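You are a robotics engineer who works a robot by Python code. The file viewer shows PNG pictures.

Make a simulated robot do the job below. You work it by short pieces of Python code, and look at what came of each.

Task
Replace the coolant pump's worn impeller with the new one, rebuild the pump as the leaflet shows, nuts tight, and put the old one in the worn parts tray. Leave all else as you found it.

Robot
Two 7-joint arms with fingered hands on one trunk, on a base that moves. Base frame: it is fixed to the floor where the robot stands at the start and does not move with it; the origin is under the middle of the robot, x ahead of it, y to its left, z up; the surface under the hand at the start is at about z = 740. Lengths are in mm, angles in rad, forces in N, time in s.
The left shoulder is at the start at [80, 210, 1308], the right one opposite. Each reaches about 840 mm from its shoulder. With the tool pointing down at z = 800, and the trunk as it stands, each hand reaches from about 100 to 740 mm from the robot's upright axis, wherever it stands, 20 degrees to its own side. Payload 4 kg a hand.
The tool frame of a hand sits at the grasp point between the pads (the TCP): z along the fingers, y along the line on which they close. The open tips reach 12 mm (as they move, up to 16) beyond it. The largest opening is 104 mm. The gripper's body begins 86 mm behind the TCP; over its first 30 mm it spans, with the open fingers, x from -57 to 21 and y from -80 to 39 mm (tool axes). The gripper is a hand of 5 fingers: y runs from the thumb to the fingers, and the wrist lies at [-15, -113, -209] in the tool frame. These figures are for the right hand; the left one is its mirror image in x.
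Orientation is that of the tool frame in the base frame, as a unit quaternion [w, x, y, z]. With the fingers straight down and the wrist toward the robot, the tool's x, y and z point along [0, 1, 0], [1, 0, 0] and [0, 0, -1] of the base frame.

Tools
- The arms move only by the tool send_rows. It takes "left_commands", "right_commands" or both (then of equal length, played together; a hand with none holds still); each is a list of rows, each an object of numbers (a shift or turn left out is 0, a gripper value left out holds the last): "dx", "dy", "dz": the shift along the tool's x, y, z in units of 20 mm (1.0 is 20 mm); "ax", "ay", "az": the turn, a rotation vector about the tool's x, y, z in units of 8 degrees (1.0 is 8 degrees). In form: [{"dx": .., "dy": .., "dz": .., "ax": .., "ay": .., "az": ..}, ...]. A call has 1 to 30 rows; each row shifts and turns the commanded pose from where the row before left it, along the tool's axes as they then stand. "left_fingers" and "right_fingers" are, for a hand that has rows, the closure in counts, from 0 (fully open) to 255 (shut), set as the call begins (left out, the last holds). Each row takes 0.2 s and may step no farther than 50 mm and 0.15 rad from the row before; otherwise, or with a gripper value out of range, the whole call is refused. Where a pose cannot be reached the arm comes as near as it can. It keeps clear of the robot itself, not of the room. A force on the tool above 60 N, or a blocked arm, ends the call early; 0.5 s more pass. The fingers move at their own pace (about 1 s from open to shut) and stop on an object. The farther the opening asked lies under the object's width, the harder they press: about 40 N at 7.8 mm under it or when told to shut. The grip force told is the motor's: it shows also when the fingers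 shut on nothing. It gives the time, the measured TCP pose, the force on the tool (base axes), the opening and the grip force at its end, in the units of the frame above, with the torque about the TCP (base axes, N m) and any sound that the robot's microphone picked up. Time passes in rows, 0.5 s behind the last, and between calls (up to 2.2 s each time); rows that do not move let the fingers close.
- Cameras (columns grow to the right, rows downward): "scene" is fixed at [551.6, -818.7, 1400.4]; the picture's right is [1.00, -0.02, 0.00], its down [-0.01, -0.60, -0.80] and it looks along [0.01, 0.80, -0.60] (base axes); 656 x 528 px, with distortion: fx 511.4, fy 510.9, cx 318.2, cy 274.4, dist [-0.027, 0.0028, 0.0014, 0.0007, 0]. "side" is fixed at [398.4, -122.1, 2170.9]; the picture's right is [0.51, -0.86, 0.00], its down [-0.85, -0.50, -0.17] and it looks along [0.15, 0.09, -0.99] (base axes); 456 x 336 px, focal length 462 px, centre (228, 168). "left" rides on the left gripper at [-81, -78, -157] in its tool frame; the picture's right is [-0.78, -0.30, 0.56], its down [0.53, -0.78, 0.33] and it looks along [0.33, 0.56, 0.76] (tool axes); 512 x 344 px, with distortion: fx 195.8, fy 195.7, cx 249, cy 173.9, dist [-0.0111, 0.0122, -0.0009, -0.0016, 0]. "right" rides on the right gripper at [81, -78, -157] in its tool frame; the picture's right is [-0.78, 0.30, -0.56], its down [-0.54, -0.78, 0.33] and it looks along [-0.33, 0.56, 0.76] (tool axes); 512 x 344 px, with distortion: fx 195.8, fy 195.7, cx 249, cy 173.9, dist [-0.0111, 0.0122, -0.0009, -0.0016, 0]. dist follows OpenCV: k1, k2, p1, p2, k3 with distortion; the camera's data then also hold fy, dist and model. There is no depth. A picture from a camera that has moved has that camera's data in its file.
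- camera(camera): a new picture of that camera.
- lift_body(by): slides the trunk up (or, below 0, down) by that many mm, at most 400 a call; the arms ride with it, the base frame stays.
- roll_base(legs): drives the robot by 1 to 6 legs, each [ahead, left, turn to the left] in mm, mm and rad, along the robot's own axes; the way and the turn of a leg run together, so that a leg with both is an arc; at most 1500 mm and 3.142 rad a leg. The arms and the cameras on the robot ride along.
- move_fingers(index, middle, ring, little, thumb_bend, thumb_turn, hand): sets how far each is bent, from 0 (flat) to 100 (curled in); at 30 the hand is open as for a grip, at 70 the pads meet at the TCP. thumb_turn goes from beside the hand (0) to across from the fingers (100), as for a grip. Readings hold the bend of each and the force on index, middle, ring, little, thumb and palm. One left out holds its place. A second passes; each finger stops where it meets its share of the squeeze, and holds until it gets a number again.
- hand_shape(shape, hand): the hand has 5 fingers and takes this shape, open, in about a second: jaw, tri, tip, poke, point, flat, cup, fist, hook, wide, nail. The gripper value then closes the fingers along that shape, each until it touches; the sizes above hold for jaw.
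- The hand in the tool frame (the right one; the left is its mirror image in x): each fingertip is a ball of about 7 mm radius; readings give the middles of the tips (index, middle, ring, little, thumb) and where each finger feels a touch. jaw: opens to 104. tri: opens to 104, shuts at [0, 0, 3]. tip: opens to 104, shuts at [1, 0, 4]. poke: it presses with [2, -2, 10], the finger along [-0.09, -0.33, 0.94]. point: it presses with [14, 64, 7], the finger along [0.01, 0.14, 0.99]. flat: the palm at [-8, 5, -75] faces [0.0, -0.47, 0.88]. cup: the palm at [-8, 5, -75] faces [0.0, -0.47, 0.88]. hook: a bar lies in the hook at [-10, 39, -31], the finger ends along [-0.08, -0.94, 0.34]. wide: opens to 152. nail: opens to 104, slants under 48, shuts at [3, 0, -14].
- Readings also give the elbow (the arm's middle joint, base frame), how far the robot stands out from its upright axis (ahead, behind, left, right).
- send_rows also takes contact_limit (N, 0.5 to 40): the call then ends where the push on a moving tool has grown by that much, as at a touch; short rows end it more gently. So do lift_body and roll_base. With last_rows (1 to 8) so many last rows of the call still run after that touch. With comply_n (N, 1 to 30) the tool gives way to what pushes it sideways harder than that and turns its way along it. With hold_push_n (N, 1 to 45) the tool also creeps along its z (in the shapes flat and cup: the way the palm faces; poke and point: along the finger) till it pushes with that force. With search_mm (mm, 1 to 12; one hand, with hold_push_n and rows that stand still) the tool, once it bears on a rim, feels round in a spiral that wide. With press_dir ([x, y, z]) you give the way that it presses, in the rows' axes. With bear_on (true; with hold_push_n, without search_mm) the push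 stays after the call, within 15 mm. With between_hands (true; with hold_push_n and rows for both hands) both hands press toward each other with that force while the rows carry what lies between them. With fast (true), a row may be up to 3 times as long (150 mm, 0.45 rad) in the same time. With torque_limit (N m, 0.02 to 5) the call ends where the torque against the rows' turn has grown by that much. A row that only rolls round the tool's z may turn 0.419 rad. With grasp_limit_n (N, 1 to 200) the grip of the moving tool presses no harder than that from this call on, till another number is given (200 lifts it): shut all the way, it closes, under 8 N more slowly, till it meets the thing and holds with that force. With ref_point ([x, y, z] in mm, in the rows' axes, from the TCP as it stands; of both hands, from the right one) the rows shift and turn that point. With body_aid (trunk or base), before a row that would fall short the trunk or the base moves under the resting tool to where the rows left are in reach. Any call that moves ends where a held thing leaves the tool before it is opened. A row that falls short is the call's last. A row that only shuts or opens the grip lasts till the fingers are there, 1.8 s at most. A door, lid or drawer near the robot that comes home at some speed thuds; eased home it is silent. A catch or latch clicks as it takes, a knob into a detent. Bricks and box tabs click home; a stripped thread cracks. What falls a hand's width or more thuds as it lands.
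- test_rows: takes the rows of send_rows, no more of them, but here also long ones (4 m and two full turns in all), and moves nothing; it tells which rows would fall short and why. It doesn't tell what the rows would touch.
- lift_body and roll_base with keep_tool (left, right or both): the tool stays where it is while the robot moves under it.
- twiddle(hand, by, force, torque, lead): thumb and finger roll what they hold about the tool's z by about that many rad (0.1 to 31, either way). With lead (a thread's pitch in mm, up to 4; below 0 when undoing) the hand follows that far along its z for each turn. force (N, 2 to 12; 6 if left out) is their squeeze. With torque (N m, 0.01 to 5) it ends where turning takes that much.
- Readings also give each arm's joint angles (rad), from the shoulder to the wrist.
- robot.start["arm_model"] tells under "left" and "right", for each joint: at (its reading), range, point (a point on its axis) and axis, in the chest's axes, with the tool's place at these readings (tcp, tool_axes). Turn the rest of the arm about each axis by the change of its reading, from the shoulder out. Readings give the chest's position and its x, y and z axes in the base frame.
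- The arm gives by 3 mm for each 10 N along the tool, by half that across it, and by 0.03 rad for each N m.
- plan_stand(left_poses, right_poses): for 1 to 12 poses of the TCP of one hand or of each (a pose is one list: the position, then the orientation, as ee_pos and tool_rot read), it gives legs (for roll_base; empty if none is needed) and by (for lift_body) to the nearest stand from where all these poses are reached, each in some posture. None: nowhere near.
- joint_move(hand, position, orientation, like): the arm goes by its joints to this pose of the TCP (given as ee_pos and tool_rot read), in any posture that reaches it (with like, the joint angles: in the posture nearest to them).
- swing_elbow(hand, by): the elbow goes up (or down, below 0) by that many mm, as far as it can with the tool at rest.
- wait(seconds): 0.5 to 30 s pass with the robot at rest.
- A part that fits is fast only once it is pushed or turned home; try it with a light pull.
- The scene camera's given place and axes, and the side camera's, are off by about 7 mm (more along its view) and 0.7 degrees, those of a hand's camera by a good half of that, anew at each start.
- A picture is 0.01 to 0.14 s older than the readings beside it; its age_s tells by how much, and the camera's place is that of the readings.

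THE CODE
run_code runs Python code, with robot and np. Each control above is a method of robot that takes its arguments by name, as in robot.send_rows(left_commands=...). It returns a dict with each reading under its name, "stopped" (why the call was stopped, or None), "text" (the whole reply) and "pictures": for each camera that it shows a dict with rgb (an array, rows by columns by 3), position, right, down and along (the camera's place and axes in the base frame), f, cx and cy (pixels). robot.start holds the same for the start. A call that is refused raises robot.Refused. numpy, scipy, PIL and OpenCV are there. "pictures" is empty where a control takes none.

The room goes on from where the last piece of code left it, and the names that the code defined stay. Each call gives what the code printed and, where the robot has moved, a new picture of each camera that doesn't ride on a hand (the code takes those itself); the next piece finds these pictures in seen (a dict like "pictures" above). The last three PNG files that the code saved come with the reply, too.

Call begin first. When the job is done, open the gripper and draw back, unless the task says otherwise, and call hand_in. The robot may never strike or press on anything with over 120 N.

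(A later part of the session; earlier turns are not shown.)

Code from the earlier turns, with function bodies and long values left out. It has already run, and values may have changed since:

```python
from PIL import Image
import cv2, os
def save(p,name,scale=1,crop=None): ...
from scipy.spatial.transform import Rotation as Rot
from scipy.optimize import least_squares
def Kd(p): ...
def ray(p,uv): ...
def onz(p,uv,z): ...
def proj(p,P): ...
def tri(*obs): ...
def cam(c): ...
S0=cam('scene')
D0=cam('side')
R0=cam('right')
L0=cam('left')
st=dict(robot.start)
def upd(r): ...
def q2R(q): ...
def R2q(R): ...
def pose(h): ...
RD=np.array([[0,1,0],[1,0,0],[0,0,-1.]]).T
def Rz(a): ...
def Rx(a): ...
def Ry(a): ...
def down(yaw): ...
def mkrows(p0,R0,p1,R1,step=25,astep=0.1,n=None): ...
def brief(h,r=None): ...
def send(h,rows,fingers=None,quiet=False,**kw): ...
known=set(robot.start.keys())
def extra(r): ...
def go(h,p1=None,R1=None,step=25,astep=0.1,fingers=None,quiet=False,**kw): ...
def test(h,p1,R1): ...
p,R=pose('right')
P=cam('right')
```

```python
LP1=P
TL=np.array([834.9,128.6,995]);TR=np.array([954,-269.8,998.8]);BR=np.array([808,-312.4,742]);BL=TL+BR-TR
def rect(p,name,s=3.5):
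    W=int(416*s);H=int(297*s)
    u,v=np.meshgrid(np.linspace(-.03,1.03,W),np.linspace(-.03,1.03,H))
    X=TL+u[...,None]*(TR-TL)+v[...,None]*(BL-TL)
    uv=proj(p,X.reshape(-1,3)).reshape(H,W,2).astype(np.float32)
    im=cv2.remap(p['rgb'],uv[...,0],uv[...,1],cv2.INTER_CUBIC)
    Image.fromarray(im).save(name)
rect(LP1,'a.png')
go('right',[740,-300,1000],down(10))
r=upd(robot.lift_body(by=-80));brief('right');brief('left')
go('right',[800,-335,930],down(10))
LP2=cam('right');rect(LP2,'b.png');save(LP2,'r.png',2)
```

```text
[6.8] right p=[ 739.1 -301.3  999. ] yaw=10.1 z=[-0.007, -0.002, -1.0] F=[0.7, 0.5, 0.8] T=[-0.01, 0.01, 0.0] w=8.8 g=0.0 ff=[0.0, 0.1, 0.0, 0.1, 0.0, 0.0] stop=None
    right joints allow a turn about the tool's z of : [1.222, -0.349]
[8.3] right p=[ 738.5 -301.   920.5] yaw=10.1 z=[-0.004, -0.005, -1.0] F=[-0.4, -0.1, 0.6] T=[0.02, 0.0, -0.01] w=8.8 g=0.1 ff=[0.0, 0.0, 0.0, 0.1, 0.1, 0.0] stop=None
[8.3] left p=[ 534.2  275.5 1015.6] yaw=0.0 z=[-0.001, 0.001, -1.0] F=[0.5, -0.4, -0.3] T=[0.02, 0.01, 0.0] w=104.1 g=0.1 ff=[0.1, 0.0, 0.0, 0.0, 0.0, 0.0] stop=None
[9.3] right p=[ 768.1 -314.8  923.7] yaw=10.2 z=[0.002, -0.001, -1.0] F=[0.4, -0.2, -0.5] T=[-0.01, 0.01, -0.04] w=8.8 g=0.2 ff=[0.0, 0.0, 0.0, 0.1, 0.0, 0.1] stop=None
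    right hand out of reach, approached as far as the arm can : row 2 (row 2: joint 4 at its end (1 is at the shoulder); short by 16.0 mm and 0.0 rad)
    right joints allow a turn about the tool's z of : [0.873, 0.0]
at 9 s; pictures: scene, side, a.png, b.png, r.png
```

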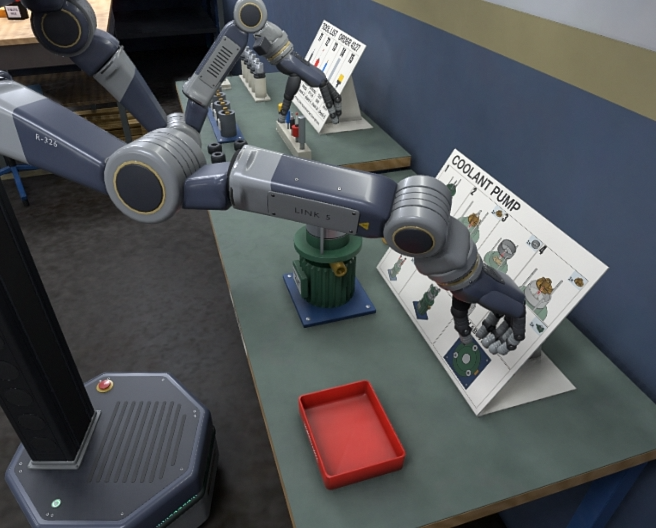

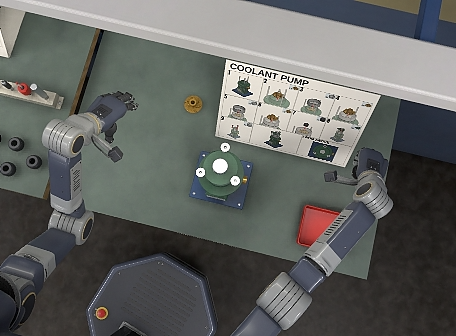

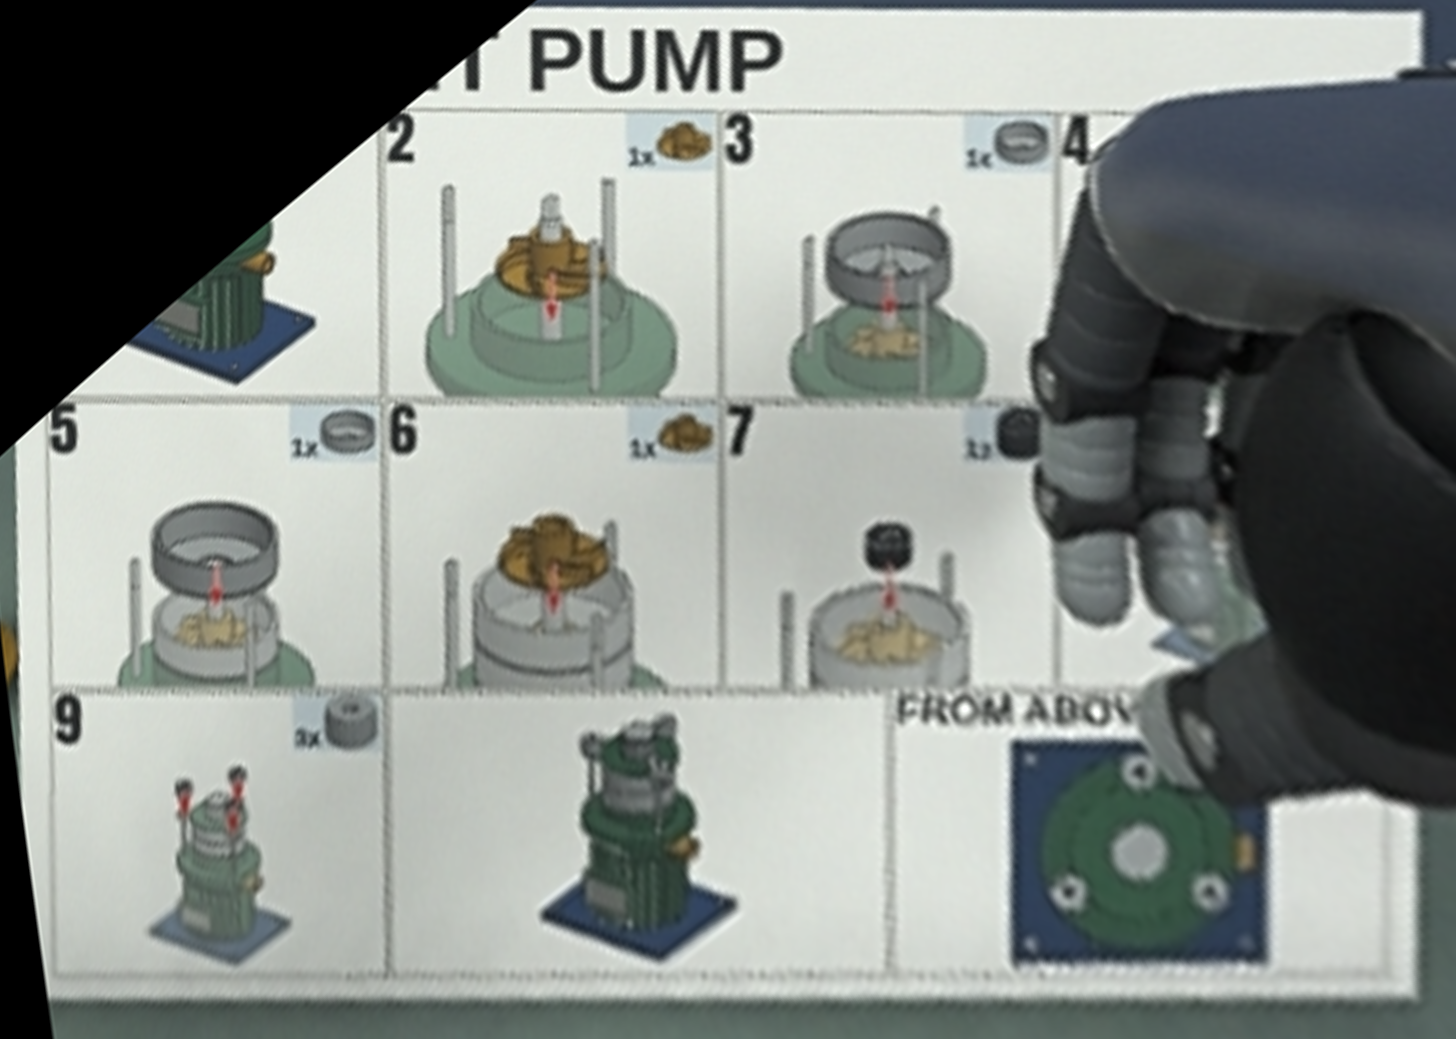

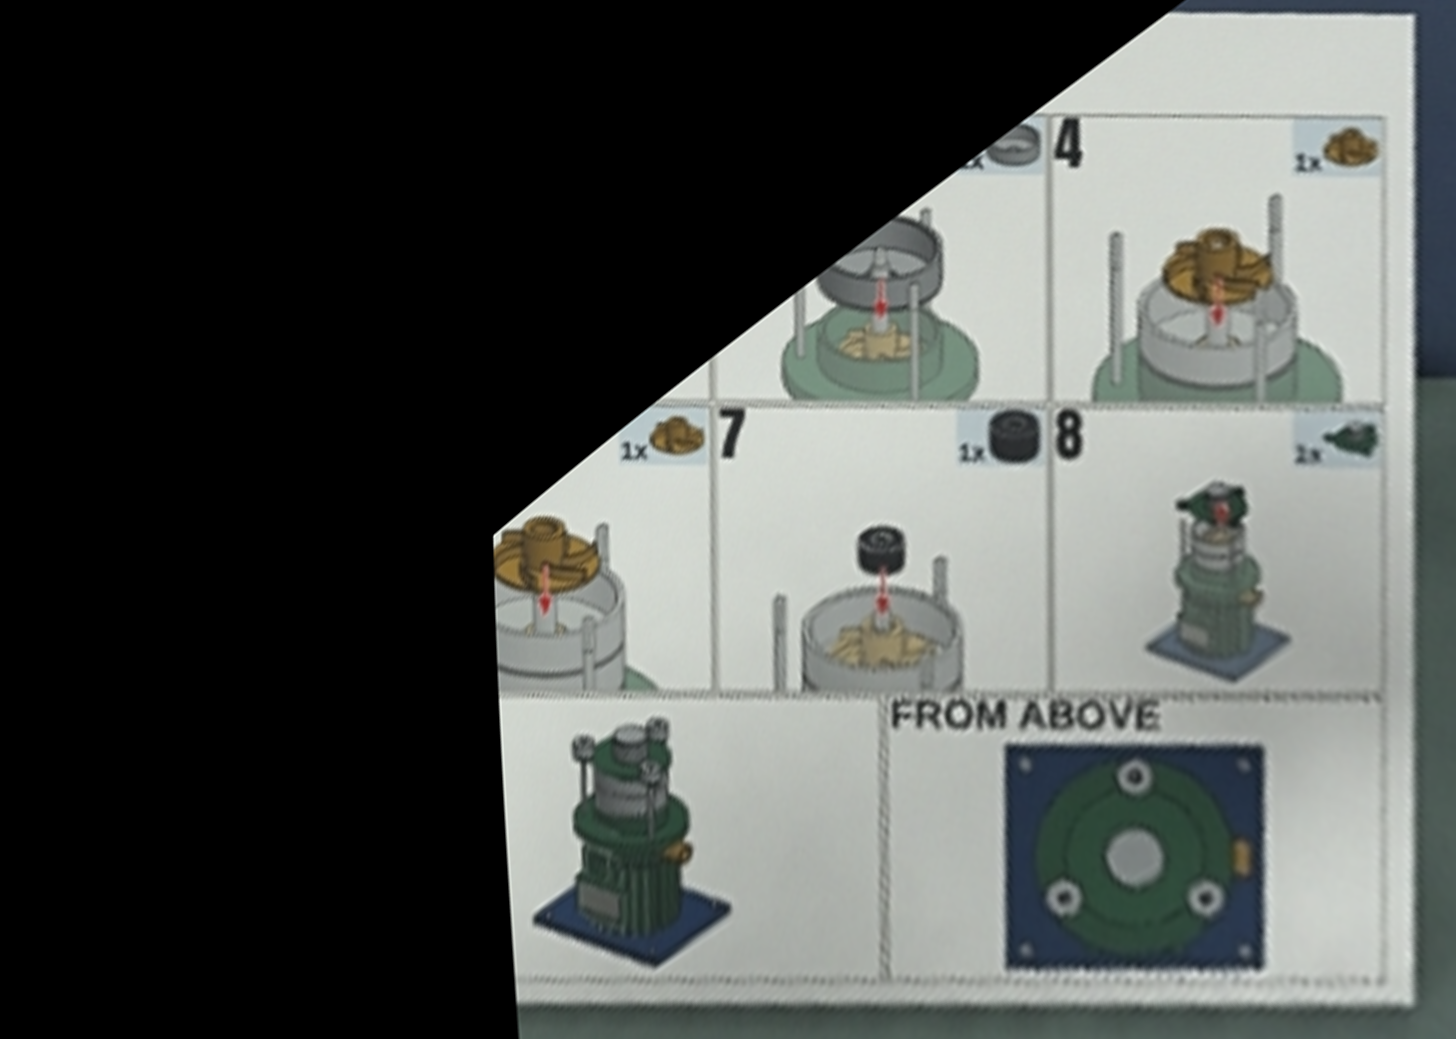

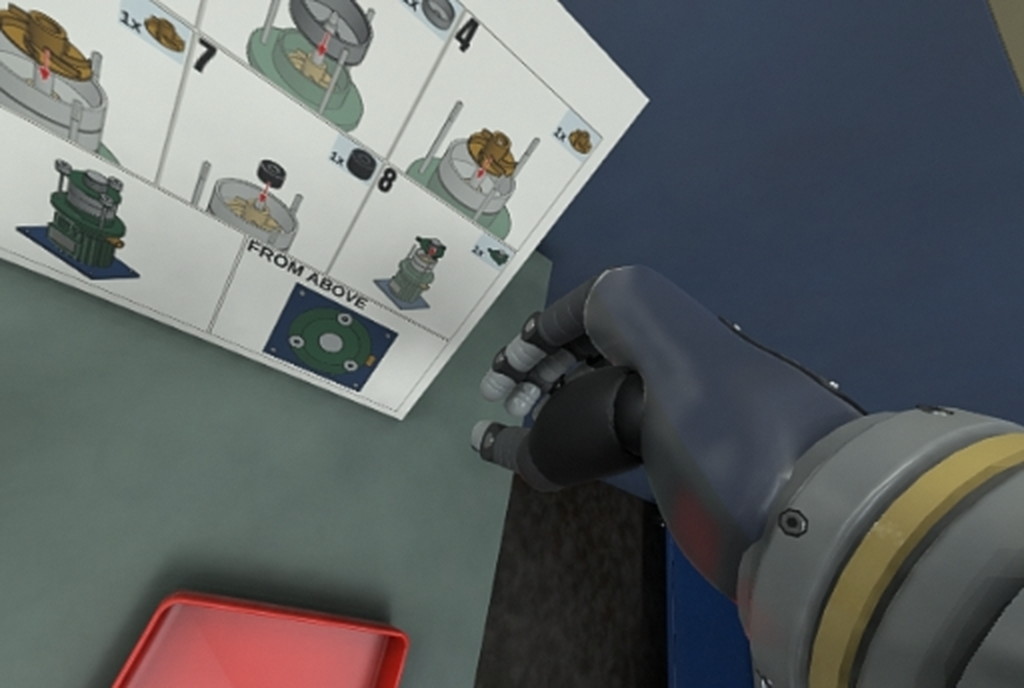

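```python
known|={'right joints allow a turn about the tool\'s z of ','left joints allow a turn about the tool\'s z of ','taken'}
go('right',[600,-280,1000],down(17))
def shape(s,h='right'):
    r=upd(robot.hand_shape(shape=s,hand=h)); extra(r); return r
def fing(h,c,n=1,**kw):
    return send(h,[{}]*n,fingers=c,quiet=True,**kw)
ims=[]
for s in ['tip','nail','tri']:
    shape(s)
    for c in [0,100,150,180,205,230,255]:
        fing('right',c)
        print(s,c,st['right_width'],st['right_fingertips'],st['right_bend'])
        if c==180:
            ims.append(np.hstack([cv2.resize(cam('right')['rgb'][100:300,170:400],None,fx=2,fy=2,interpolation=cv2.INTER_CUBIC),cv2.resize(cam('scene')['rgb'][150:350,230:460],None,fx=2,fy=2,interpolation=cv2.INTER_CUBIC)]))
    fing('right',100)
save(np.vstack(ims),'a.png')
```

```text
[12.2] right p=[ 598.4 -279.4  999.9] yaw=16.6 z=[-0.003, 0.002, -1.0] F=[-0.1, 0.8, 0.5] T=[0.02, 0.04, -0.01] w=8.8 g=0.0 ff=[0.0, 0.0, 0.0, 0.0, 0.0, 0.0] stop=None
    right joints allow a turn about the tool's z of : [2.618, -1.571]
    left_mean force : [-0.31, -0.34, -0.19]
    right_mean force : [-0.43, -0.35, 0.13]
    right joints allow a turn about the tool's z of : [2.618, -1.571]
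tip 0 95.4 [[-0.3, 55.6, 3.9], [-8.6, -3.6, -47.4], [-25.1, -7.4, -56.2], [-36.4, -7.7, -60.8], [-0.3, -58.9, 1.5]] [32.0, 93.0, 95.0, 96.0, 34.0, 98.0]
    left_mean force : [-0.12, 0.28, 0.21]
    right_mean force : [0.09, -0.22, 0.23]
    right joints allow a turn about the tool's z of : [2.618, -1.571]
tip 100 64.6 [[0.6, 38.6, 4.5], [-8.6, -3.6, -47.4], [-24.5, -7.0, -54.9], [-35.9, -7.8, -61.8], [0.7, -40.2, 3.2]] [45.0, 93.0, 95.0, 96.0, 44.0, 100.0]
    left_mean force : [0.01, -0.01, -0.1]
    right_mean force : [-0.2, -0.19, -0.1]
    right joints allow a turn about the tool's z of : [2.618, -1.571]
tip 150 41.8 [[-0.5, 27.6, 3.1], [-8.6, -3.6, -47.4], [-24.5, -7.0, -54.9], [-35.9, -7.8, -61.8], [0.5, -29.4, 2.1]] [53.0, 93.0, 95.0, 96.0, 54.0, 100.0]
    left_mean force : [0.11, -0.23, -0.15]
    right_mean force : [-0.18, -0.05, -0.14]
    right joints allow a turn about the tool's z of : [2.618, -1.571]
tip 180 28.4 [[0.5, 19.1, 2.7], [-8.6, -3.6, -47.4], [-24.9, -6.5, -55.3], [-36.6, -8.5, -62.6], [-0.3, -19.7, 2.5]] [61.0, 93.0, 95.0, 97.0, 59.0, 100.0]
    left_mean force : [0.13, -0.17, -0.06]
    right_mean force : [-0.23, 0.23, 0.09]
    right joints allow a turn about the tool's z of : [2.618, -1.571]
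tip 205 18.2 [[-0.5, 13.9, 2.6], [-8.6, -3.6, -47.4], [-24.9, -6.5, -55.3], [-36.1, -8.0, -61.8], [-0.1, -14.7, 2.2]] [65.0, 93.0, 95.0, 97.0, 63.0, 100.0]
    left_mean force : [-0.05, 0.16, 0.25]
    right_mean force : [0.03, -0.13, 0.19]
    right joints allow a turn about the tool's z of : [2.618, -1.571]
tip 230 7.7 [[0.7, 12.2, 4.4], [-8.6, -3.6, -47.4], [-25.2, -7.3, -55.1], [-37.0, -7.7, -61.1], [-0.2, -12.4, 3.5]] [66.0, 93.0, 95.0, 96.0, 67.0, 100.0]
    left_mean force : [0.06, -0.01, -0.18]
    right_mean force : [0.28, 0.19, 0.15]
    right joints allow a turn about the tool's z of : [2.618, -1.571]
tip 255 0.1 [[1.1, 3.7, 4.1], [-8.7, -4.1, -49.2], [-25.1, -7.7, -57.5], [-36.1, -7.7, -63.3], [-4.1, -0.6, 2.3]] [70.0, 95.0, 97.0, 98.0, 70.0, 100.0]
    left_mean force : [0.17, 0.03, -0.07]
    right_mean force : [-0.07, -0.06, -0.16]
    right joints allow a turn about the tool's z of : [2.618, -1.571]
    left_mean force : [-0.2, 0.19, 0.42]
    right_mean force : [0.31, -0.13, -0.15]
    right joints allow a turn about the tool's z of : [2.618, -1.571]
nail 0 97.8 [[0.0, 57.9, 1.4], [-9.6, -4.1, -46.4], [-25.3, -6.6, -55.7], [-35.8, -8.0, -62.0], [-0.1, -60.3, 2.4]] [31.0, 93.0, 95.0, 96.0, 30.0, 97.0]
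    left_mean force : [0.09, 0.1, -0.03]
    right_mean force : [-0.19, 0.08, -0.12]
    right joints allow a turn about the tool's z of : [2.618, -1.571]
nail 100 62.7 [[-0.1, 39.6, -3.4], [-9.6, -4.1, -46.4], [-25.3, -6.6, -55.7], [-35.8, -8.0, -62.0], [-1.4, -39.0, -2.0]] [48.0, 93.0, 95.0, 96.0, 38.0, 100.0]
    left_mean force : [0.09, 0.11, 0.03]
    right_mean force : [-0.12, 0.15, -0.01]
    right joints allow a turn about the tool's z of : [2.618, -1.571]
nail 150 43.8 [[1.0, 29.2, -14.6], [-9.6, -4.1, -46.4], [-25.3, -7.7, -54.7], [-35.8, -8.0, -62.0], [1.3, -28.9, -15.0]] [63.0, 93.0, 95.0, 96.0, 41.0, 100.0]
    left_mean force : [-0.06, -0.05, 0.16]
    right_mean force : [0.04, -0.09, -0.1]
    right joints allow a turn about the tool's z of : [2.618, -1.571]
nail 180 29.8 [[2.5, 21.9, -14.1], [-9.6, -4.1, -46.4], [-25.3, -7.7, -54.7], [-35.8, -8.0, -62.0], [2.3, -23.6, -15.3]] [70.0, 93.0, 95.0, 96.0, 50.0, 100.0]
    left_mean force : [0.03, -0.19, 0.08]
    right_mean force : [-0.03, 0.17, -0.14]
    right joints allow a turn about the tool's z of : [2.618, -1.571]
nail 205 20.4 [[2.7, 16.4, -14.1], [-9.6, -4.1, -46.4], [-25.3, -7.7, -54.7], [-35.8, -8.0, -62.0], [1.4, -17.9, -15.7]] [72.0, 93.0, 95.0, 96.0, 50.0, 100.0]
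    left_mean force : [0.16, 0.13, 0.12]
    right_mean force : [0.11, -0.22, 0.12]
    right joints allow a turn about the tool's z of : [2.618, -1.571]
nail 230 7.9 [[3.8, 10.7, -13.9], [-9.5, -4.9, -47.7], [-25.3, -6.3, -55.9], [-36.7, -8.4, -62.1], [2.1, -11.5, -16.2]] [75.0, 93.0, 95.0, 96.0, 50.0, 100.0]
    left_mean force : [0.01, -0.1, -0.05]
    right_mean force : [-0.17, -0.11, 0.35]
    right joints allow a turn about the tool's z of : [2.618, -1.571]
nail 255 0.0 [[3.9, 4.8, -13.3], [-9.0, -3.8, -49.8], [-25.1, -6.4, -56.9], [-36.2, -7.7, -62.8], [2.4, -6.0, -14.3]] [76.0, 94.0, 96.0, 97.0, 52.0, 100.0]
    left_mean force : [0.08, 0.04, 0.14]
    right_mean force : [-0.03, -0.13, 0.11]
    right joints allow a turn about the tool's z of : [2.618, -1.571]
    left_mean force : [-0.15, 0.15, -0.13]
    right_mean force : [-0.21, -0.2, -0.06]
    right joints allow a turn about the tool's z of : [2.618, -1.571]
tri 0 96.5 [[8.5, 57.8, 3.0], [-9.2, 58.9, 4.1], [-25.5, -6.9, -54.4], [-35.2, -7.2, -62.1], [0.0, -60.4, 2.4]] [31.0, 30.0, 95.0, 96.0, 34.0, 97.0]
    left_mean force : [0.07, -0.35, 0.13]
    right_mean force : [-0.08, -0.09, 0.44]
    right joints allow a turn about the tool's z of : [2.618, -1.571]
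tri 100 62.0 [[7.2, 38.7, 4.7], [-8.8, 39.2, 3.6], [-25.5, -6.9, -54.4], [-35.2, -7.2, -62.1], [-0.6, -39.1, 3.5]] [46.0, 45.0, 95.0, 96.0, 47.0, 100.0]
    left_mean force : [-0.08, 0.15, 0.16]
    right_mean force : [0.14, -0.03, 0.22]
    right joints allow a turn about the tool's z of : [2.618, -1.571]
tri 150 42.2 [[8.4, 27.7, 3.9], [-9.7, 28.0, 3.6], [-25.5, -6.9, -54.4], [-35.2, -7.2, -62.1], [0.1, -30.4, 2.8]] [54.0, 54.0, 95.0, 96.0, 54.0, 100.0]
    left_mean force : [-0.08, 0.05, -0.26]
    right_mean force : [-0.25, -0.15, -0.23]
    right joints allow a turn about the tool's z of : [2.618, -1.571]
tri 180 31.7 [[9.5, 22.3, 4.3], [-9.0, 21.5, 4.1], [-25.2, -7.6, -54.4], [-35.2, -7.2, -62.1], [-0.5, -23.3, 2.2]] [59.0, 59.0, 95.0, 96.0, 57.0, 100.0]
    left_mean force : [0.05, -0.04, 0.03]
    right_mean force : [-0.31, -0.08, 0.01]
    right joints allow a turn about the tool's z of : [2.618, -1.571]
tri 205 18.0 [[8.6, 17.0, 3.9], [-8.7, 17.6, 4.4], [-24.8, -7.3, -55.2], [-36.9, -8.4, -62.1], [-0.9, -18.5, 2.9]] [62.0, 62.0, 95.0, 96.0, 63.0, 100.0]
    left_mean force : [0.09, -0.09, 0.0]
    right_mean force : [-0.1, 0.03, 0.26]
    right joints allow a turn about the tool's z of : [2.618, -1.571]
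tri 230 9.0 [[9.5, 12.2, 3.9], [-9.4, 11.4, 3.9], [-25.1, -7.7, -56.2], [-35.7, -8.2, -61.7], [0.4, -11.4, 1.9]] [66.0, 68.0, 95.0, 96.0, 66.0, 100.0]
    left_mean force : [-0.09, -0.25, 0.17]
    right_mean force : [0.02, -0.3, 0.34]
    right joints allow a turn about the tool's z of : [2.618, -1.571]
tri 255 0.0 [[7.9, 3.4, 4.0], [-6.5, 2.5, 3.0], [-25.3, -6.9, -57.3], [-36.4, -8.5, -63.4], [1.7, -4.0, 2.0]] [71.0, 71.0, 96.0, 97.0, 70.0, 100.0]
    left_mean force : [0.11, -0.02, -0.28]
    right_mean force : [-0.17, 0.13, 0.17]
    right joints allow a turn about the tool's z of : [2.618, -1.571]
at 40 s; pictures: scene, side, a.png
```

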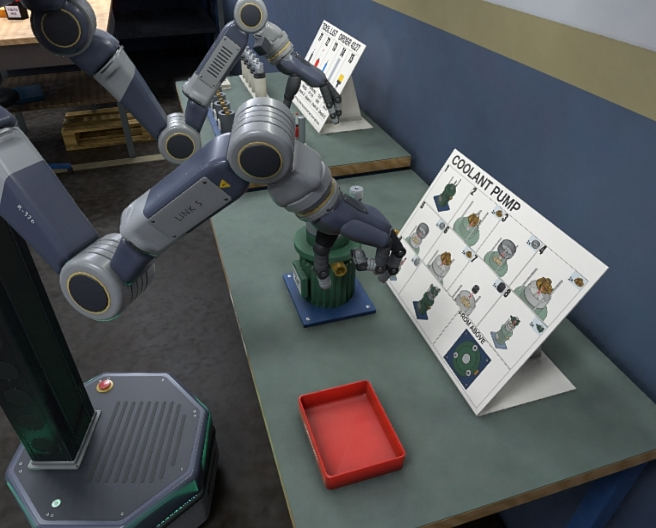

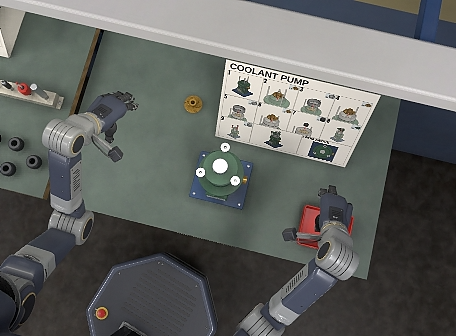

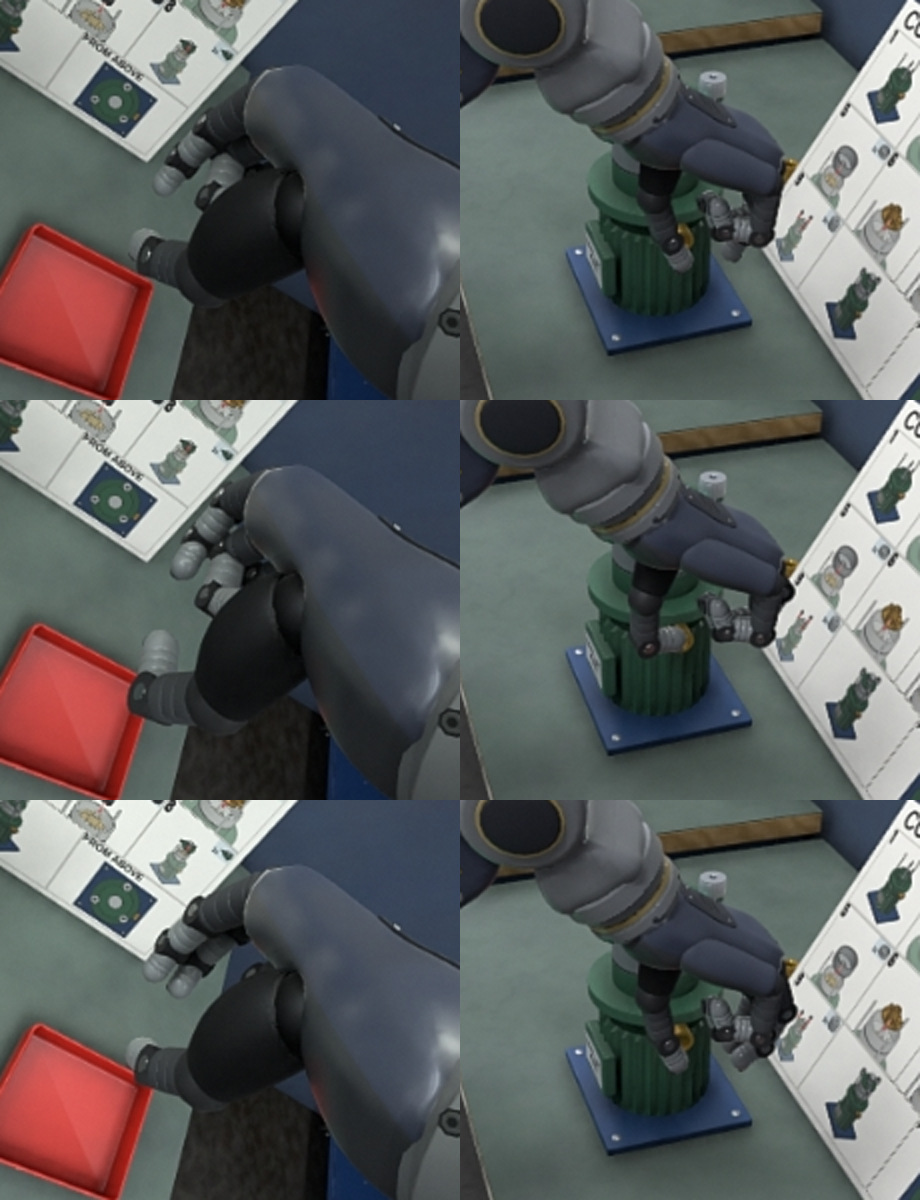

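```python
def extra(r):
    for k in r:
        if k not in known and 'mean force' not in k and 'joints allow' not in k: print('   ',k,':',r[k])
shape('tip');fing('right',150)
def shot(h='right'):
    p=cam(h); p=dict(p); p['tp'],p['tR']=pose(h); p['h']=h; p['tips']=np.array(st[h+'_fingertips']); return p
go('right',[560,-200,1060],down(17))
CAL=[]
for pos,R in [([580,-110,1040],down(17)),([580,0,1030],down(17)),([600,-40,1030],down(60)),([540,-60,1030],down(-20)),([560,-60,1040],down(35)@Rx(-15)@Ry(15)),([640,-60,1030],down(30)@Rx(15))]:
    go('right',pos,R); upd(robot.wait(seconds=0.5))
    p=shot();CAL.append(p)
    print(p['tR'].T@(p['position']-p['tp']), (p['tR'].T@p['along']).round(4).tolist(),st['right_elbow'])
save(np.vstack([np.hstack([CAL[i]['rgb'],CAL[i+1]['rgb']]) for i in (0,2,4)]),'a.png',1.5)
```

```text
[44.5] right p=[ 559.8 -198.9 1058.4] yaw=17.1 z=[-0.002, 0.001, -1.0] F=[1.2, -0.1, 0.5] T=[-0.01, -0.01, 0.0] w=41.6 g=0.0 ff=[0.1, 0.0, 0.0, 0.0, 0.0, 0.0] stop=None
[46.5] right p=[ 578.9 -110.6 1040.6] yaw=17.1 z=[0.004, -0.001, -1.0] F=[-0.1, -0.2, -0.3] T=[0.02, 0.0, -0.04] w=41.6 g=0.1 ff=[0.1, 0.0, 0.0, 0.1, 0.0, 0.1] stop=None
[  81.36  -76.9  -157.17] [-0.3335, 0.5566, 0.7609] [295.9, -225.1, 1017.3]
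[48.4] right p=[ 580.9   -1.2 1029.7] yaw=17.0 z=[0.005, -0.004, -1.0] F=[-0.4, 0.8, -0.6] T=[-0.02, -0.03, -0.03] w=41.6 g=0.0 ff=[0.0, 0.1, 0.0, 0.1, 0.1, 0.0] stop=None
[  84.07  -78.24 -156.66] [-0.3345, 0.5559, 0.7611] [305.8, -183.8, 1029.0]
[50.9] right p=[ 601.7  -38.5 1032.1] yaw=60.2 z=[-0.002, 0.001, -1.0] F=[0.1, -0.9, -0.4] T=[-0.01, 0.0, 0.0] w=41.6 g=0.1 ff=[0.1, 0.0, 0.0, 0.1, 0.1, 0.0] stop=None
[  82.78  -76.81 -156.6 ] [-0.3353, 0.5554, 0.761] [327.5, -220.5, 1060.6]
[54.5] right p=[ 539.   -59.3 1029.9] yaw=-20.2 z=[0.0, 0.0, -1.0] F=[0.9, 1.4, -1.2] T=[-0.03, 0.03, 0.01] w=41.6 g=0.0 ff=[0.0, 0.1, 0.0, 0.1, 0.1, 0.1] stop=None
[  81.61  -77.33 -156.45] [-0.3334, 0.5579, 0.76] [286.6, -176.2, 1011.5]
[58.4] right p=[ 560.3  -59.5 1038.4] yaw=35.1 z=[0.056, 0.355, -0.933] F=[0.4, 0.2, -0.4] T=[0.0, 0.04, 0.03] w=41.6 g=0.1 ff=[0.0, 0.0, 0.1, 0.1, 0.0, 0.1] stop=None
[  82.25  -77.46 -156.31] [-0.335, 0.5564, 0.7604] [258.5, -235.3, 988.9]
[60.6] right p=[ 641.   -60.7 1030.5] yaw=29.9 z=[-0.227, -0.127, -0.965] F=[-0.4, 0.0, -0.5] T=[0.04, 0.0, 0.02] w=41.6 g=0.0 ff=[0.0, 0.0, 0.0, 0.0, 0.0, 0.0] stop=None
[  82.15  -78.66 -158.55] [-0.3338, 0.5564, 0.7609] [355.3, -201.2, 1112.1]
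at 61 s; pictures: scene, side, a.png
```

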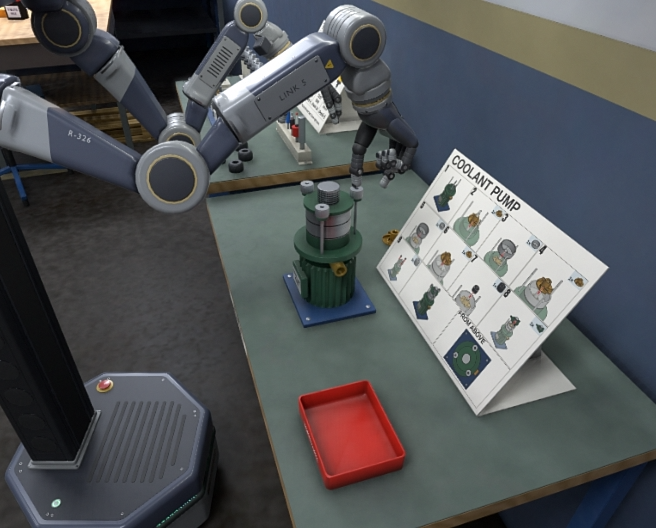

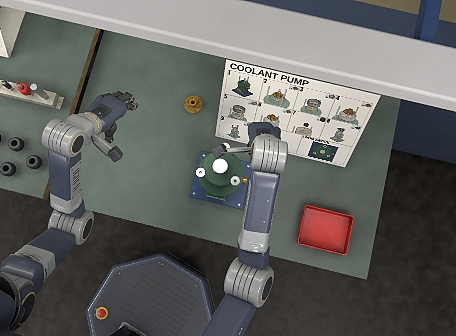

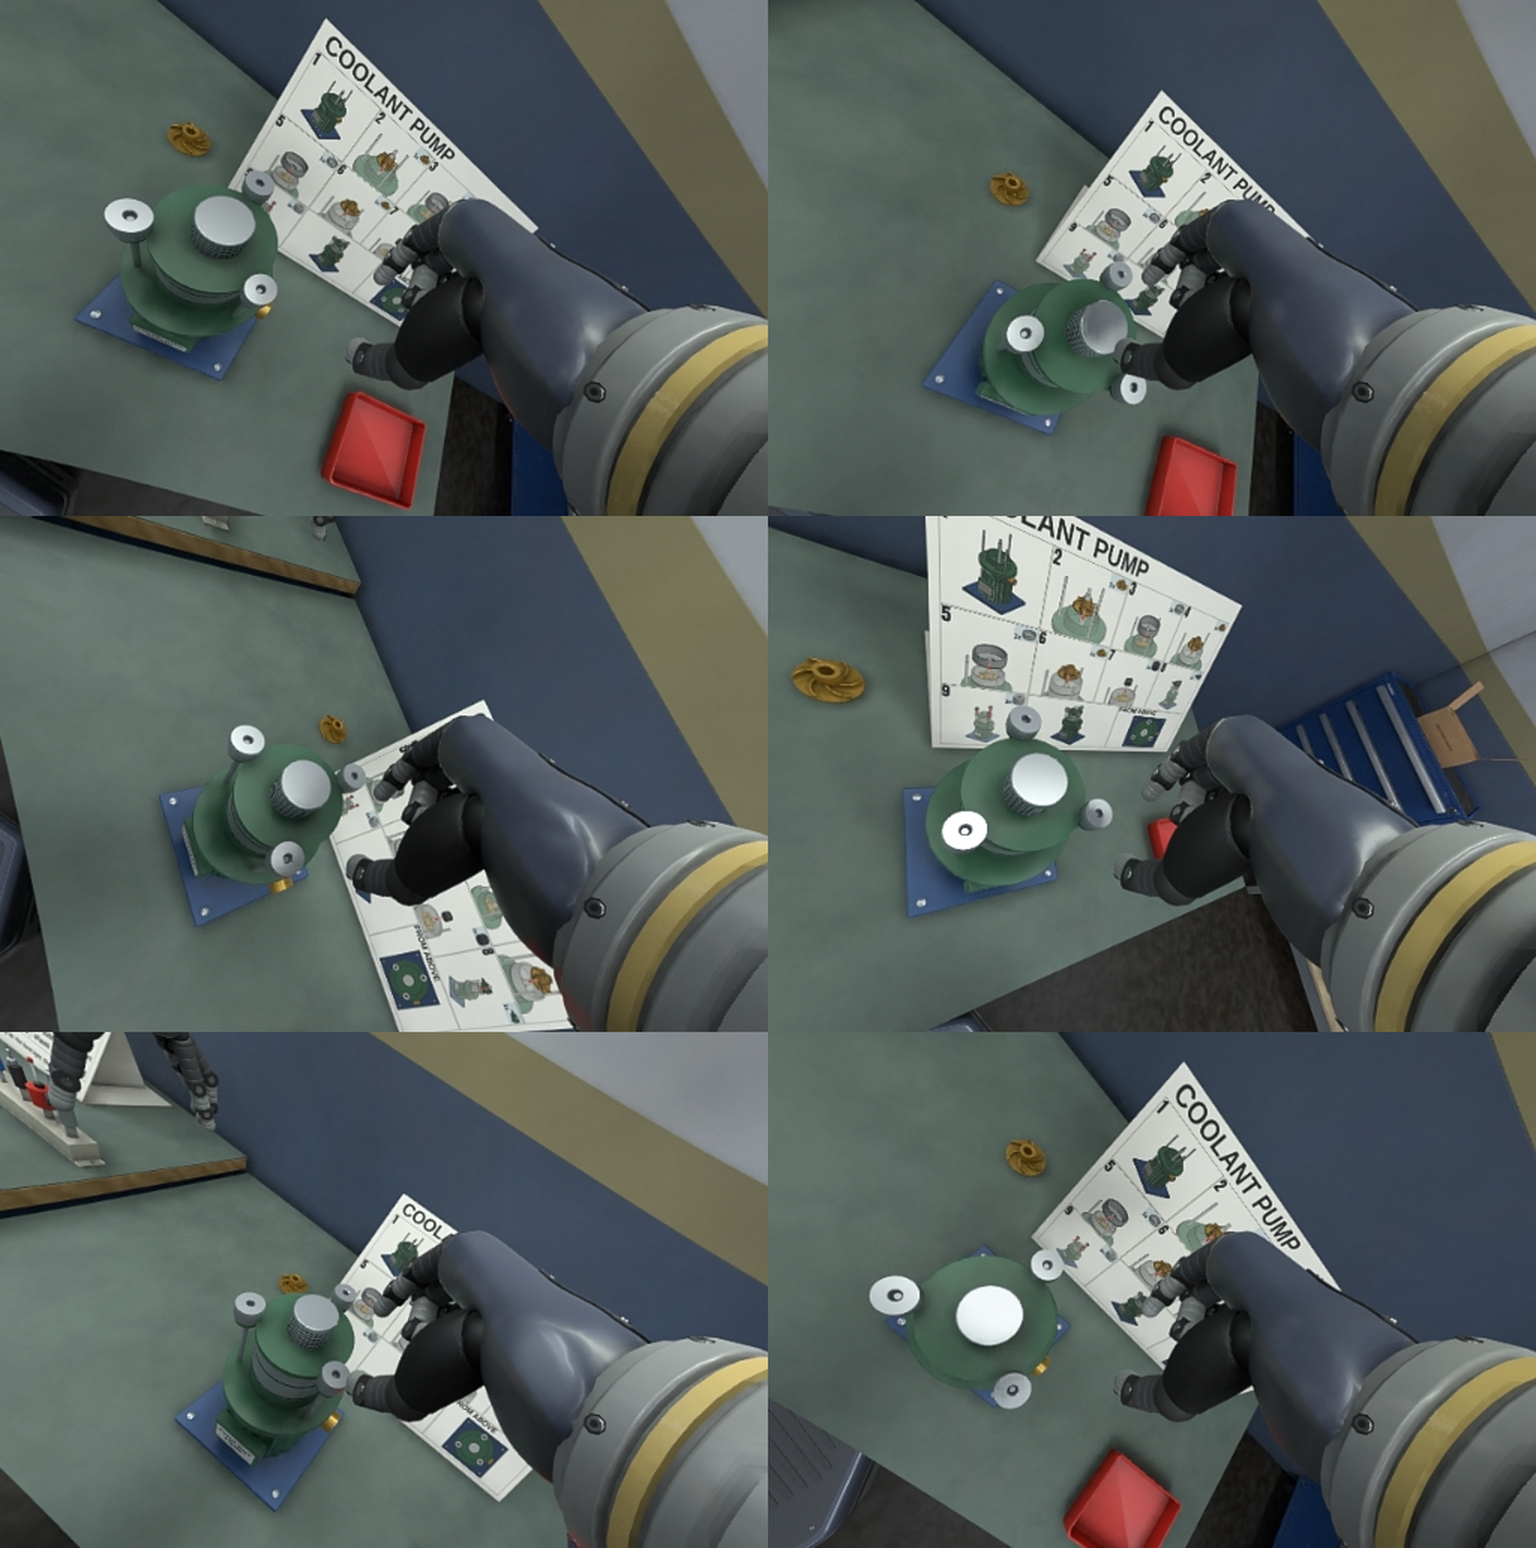

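```python
clk=[dict(A=(129,215),B=(260,289),C=(259,182),K=(224,220),FL=(95,314),FR=(218,367),TL=(326,18),N=(189,132)),
dict(A=(1025,333),B=(1133,387),C=(1120,274),K=(1104,326),FL=(939,379),FR=(1048,423),BL=(999,290),TL=(1161,91),LBL=(1036,263),N=(1010,183)),
dict(A=(247,740),B=(287,858),C=(354,775),K=(306,784),FL=(173,801),FR=(205,911),TL=(484,700),N=(335,724)),
dict(A=(965,830),B=(1098,812),C=(1024,718),K=(1039,779),BL=(917,797),FL=(921,903),FR=(1049,873),LBL=(932,747),N=(827,670)),
dict(A=(249,1303),B=(334,1373),C=(345,1293),K=(315,1314),FL=(189,1417),FR=(275,1493),TL=(403,1194)),
dict(A=(894,1295),B=(1013,1390),C=(1047,1265),K=(989,1314),TL=(1184,1062),LBL=(1031,1238),N=(1026,1151))]
obs=[]
for i,c in enumerate(clk):
    for k,(u,v) in c.items():
        obs.append((i,k,np.array([(u-768*(i%2)+.5)/1.5-.5,(v-516*(i//2)+.5)/1.5-.5])))
names=sorted({k for _,k,_ in obs})
def camM(p): return np.stack([p['right'],p['down'],p['along']],1)
def corr(p,x):
    q=dict(p);M=camM(p);q['position']=np.array(p['position'])+M@x[:3];M2=M@Rot.from_rotvec(x[3:6]).as_matrix()
    q['right'],q['down'],q['along']=M2.T;return q
cT=np.mean([p['tR'].T@(p['position']-p['tp']) for p in CAL],0)
cR=Rot.from_matrix([p['tR'].T@camM(p) for p in CAL]).mean().as_matrix()
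print(cT,cR)
def fromtool(p):
    q=dict(p);q['position']=p['tp']+p['tR']@cT;q['right'],q['down'],q['along']=(p['tR']@cR).T;return q
for mode,PS in (('cam',CAL),('tool',[fromtool(p) for p in CAL])):
    X0=np.array([tri(*[(PS[i],uv) for i,kk,uv in obs if kk==k])[0] for k in names])
    def res(x):
        cs=[corr(p,x) for p in PS];X=x[6:].reshape(-1,3)
        return np.concatenate([proj(cs[i],X[names.index(k)])-uv for i,k,uv in obs]+[x[:3]/8,x[3:6]/0.014])
    x0=np.r_[np.zeros(6),X0.ravel()]
    s=least_squares(res,x0,x_scale=np.r_[1,1,1,.005,.005,.005,np.ones(X0.size)])
    print(mode,'rms0',np.sqrt(np.mean(res(x0)**2)),'rms',np.sqrt(np.mean(s.fun**2)),s.x[:3],np.degrees(s.x[3:6]))
    print('sd',np.sqrt(np.diag(np.linalg.inv(s.jac.T@s.jac)))[:12]*0.5)
    for k,X in zip(names,s.x[6:].reshape(-1,3)):print(k,X)
```

```text
[  82.37  -77.57 -156.95] [[-0.78 -0.53 -0.33]
 [ 0.3  -0.78  0.56]
 [-0.56  0.33  0.76]]
cam rms0 1.392725822613945 rms 0.48491447967893875 [-2.49  3.7  -5.12] [-0.3   0.24 -0.12]
sd [0.75 0.73 0.83 0.   0.   0.   0.35 0.37 0.9  0.4  0.37 0.91]
A [531.46  38.04 975.76]
B [558.67 -51.41 976.21]
BL [622.16  90.44 704.35]
C [623.58  17.01 974.75]
FL [490.26  51.27 746.73]
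FR [531.37 -86.54 754.74]
K [571.02   1.52 987.03]
LBL [683.66  88.06 737.  ]
N [734.01 203.11 762.63]
TL [ 829.08  134.09 1001.71]
tool rms0 1.2620247742190056 rms 0.5760792491450808 [-4.64  3.54 -2.36] [-0.56  0.54  0.43]
sd [0.74 0.72 0.82 0.   0.   0.   0.35 0.37 0.89 0.4  0.37 0.9 ]
A [532.93  38.38 974.3 ]
B [558.88 -50.68 974.65]
BL [609.68  85.13 754.59]
C [623.55  16.39 974.23]
FL [492.09  51.73 749.55]
FR [531.06 -84.9  756.57]
K [571.58   1.68 985.88]
LBL [685.15  85.97 737.66]
N [735.17 198.94 764.97]
TL [ 824.52  128.14 1003.23]
at 61 s; pictures: none, as the robot has not moved
```

```python
for pos,R in [([640,-60,1030],down(70)),([630,-30,1040],down(95)),([600,-120,1020],down(45)),([520,-130,1020],down(0)),([540,-80,1040],down(-45)),([600,-20,1030],down(-30)),([640,-100,1020],down(5)),([560,-150,1010],down(20)@Ry(-25)),([560,-40,1040],down(20)@Ry(25)),([600,-90,1050],down(20)@Rx(-25))]:
    t=test('right',pos,R)
    if not t.startswith('every'): print('skip',pos,t[:200]);continue
    go('right',pos,R,quiet=True); upd(robot.wait(seconds=0.5))
    p=shot();CAL.append(p)
    print(len(CAL)-1,p['tR'].T@(p['position']-p['tp']),st['right_elbow'],st['stopped'])
ims=[c['rgb'] for c in CAL[6:]]
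while len(ims)%3: ims.append(ims[0]*0)
save(np.vstack([np.hstack(ims[i:i+3]) for i in range(0,len(ims),3)]),'a.png',1)
```

```text
6 [  81.71  -76.05 -158.89] [353.1, -225.2, 1095.2] None
7 [  81.53  -75.6  -156.59] [373.2, -199.4, 1157.5] None
8 [  81.02  -76.9  -156.37] [304.8, -250.9, 1029.0] None
9 [  81.27  -78.62 -157.11] [256.6, -228.2, 983.6] None
10 [  80.7  -77.7 -158.8] [268.8, -99.0, 1022.0] None
11 [  82.02  -77.97 -155.96] [278.7, -75.9, 1050.0] None
12 [  83.    -77.53 -157.9 ] [297.6, -138.2, 1035.9] None
13 [  81.49  -78.52 -157.88] [236.9, -166.0, 978.3] None
14 [  82.58  -76.93 -157.25] [273.2, -126.3, 1016.0] None
15 [  82.58  -76.96 -158.88] [224.5, -145.3, 970.0] None
at 85 s; pictures: scene, side, a.png
```

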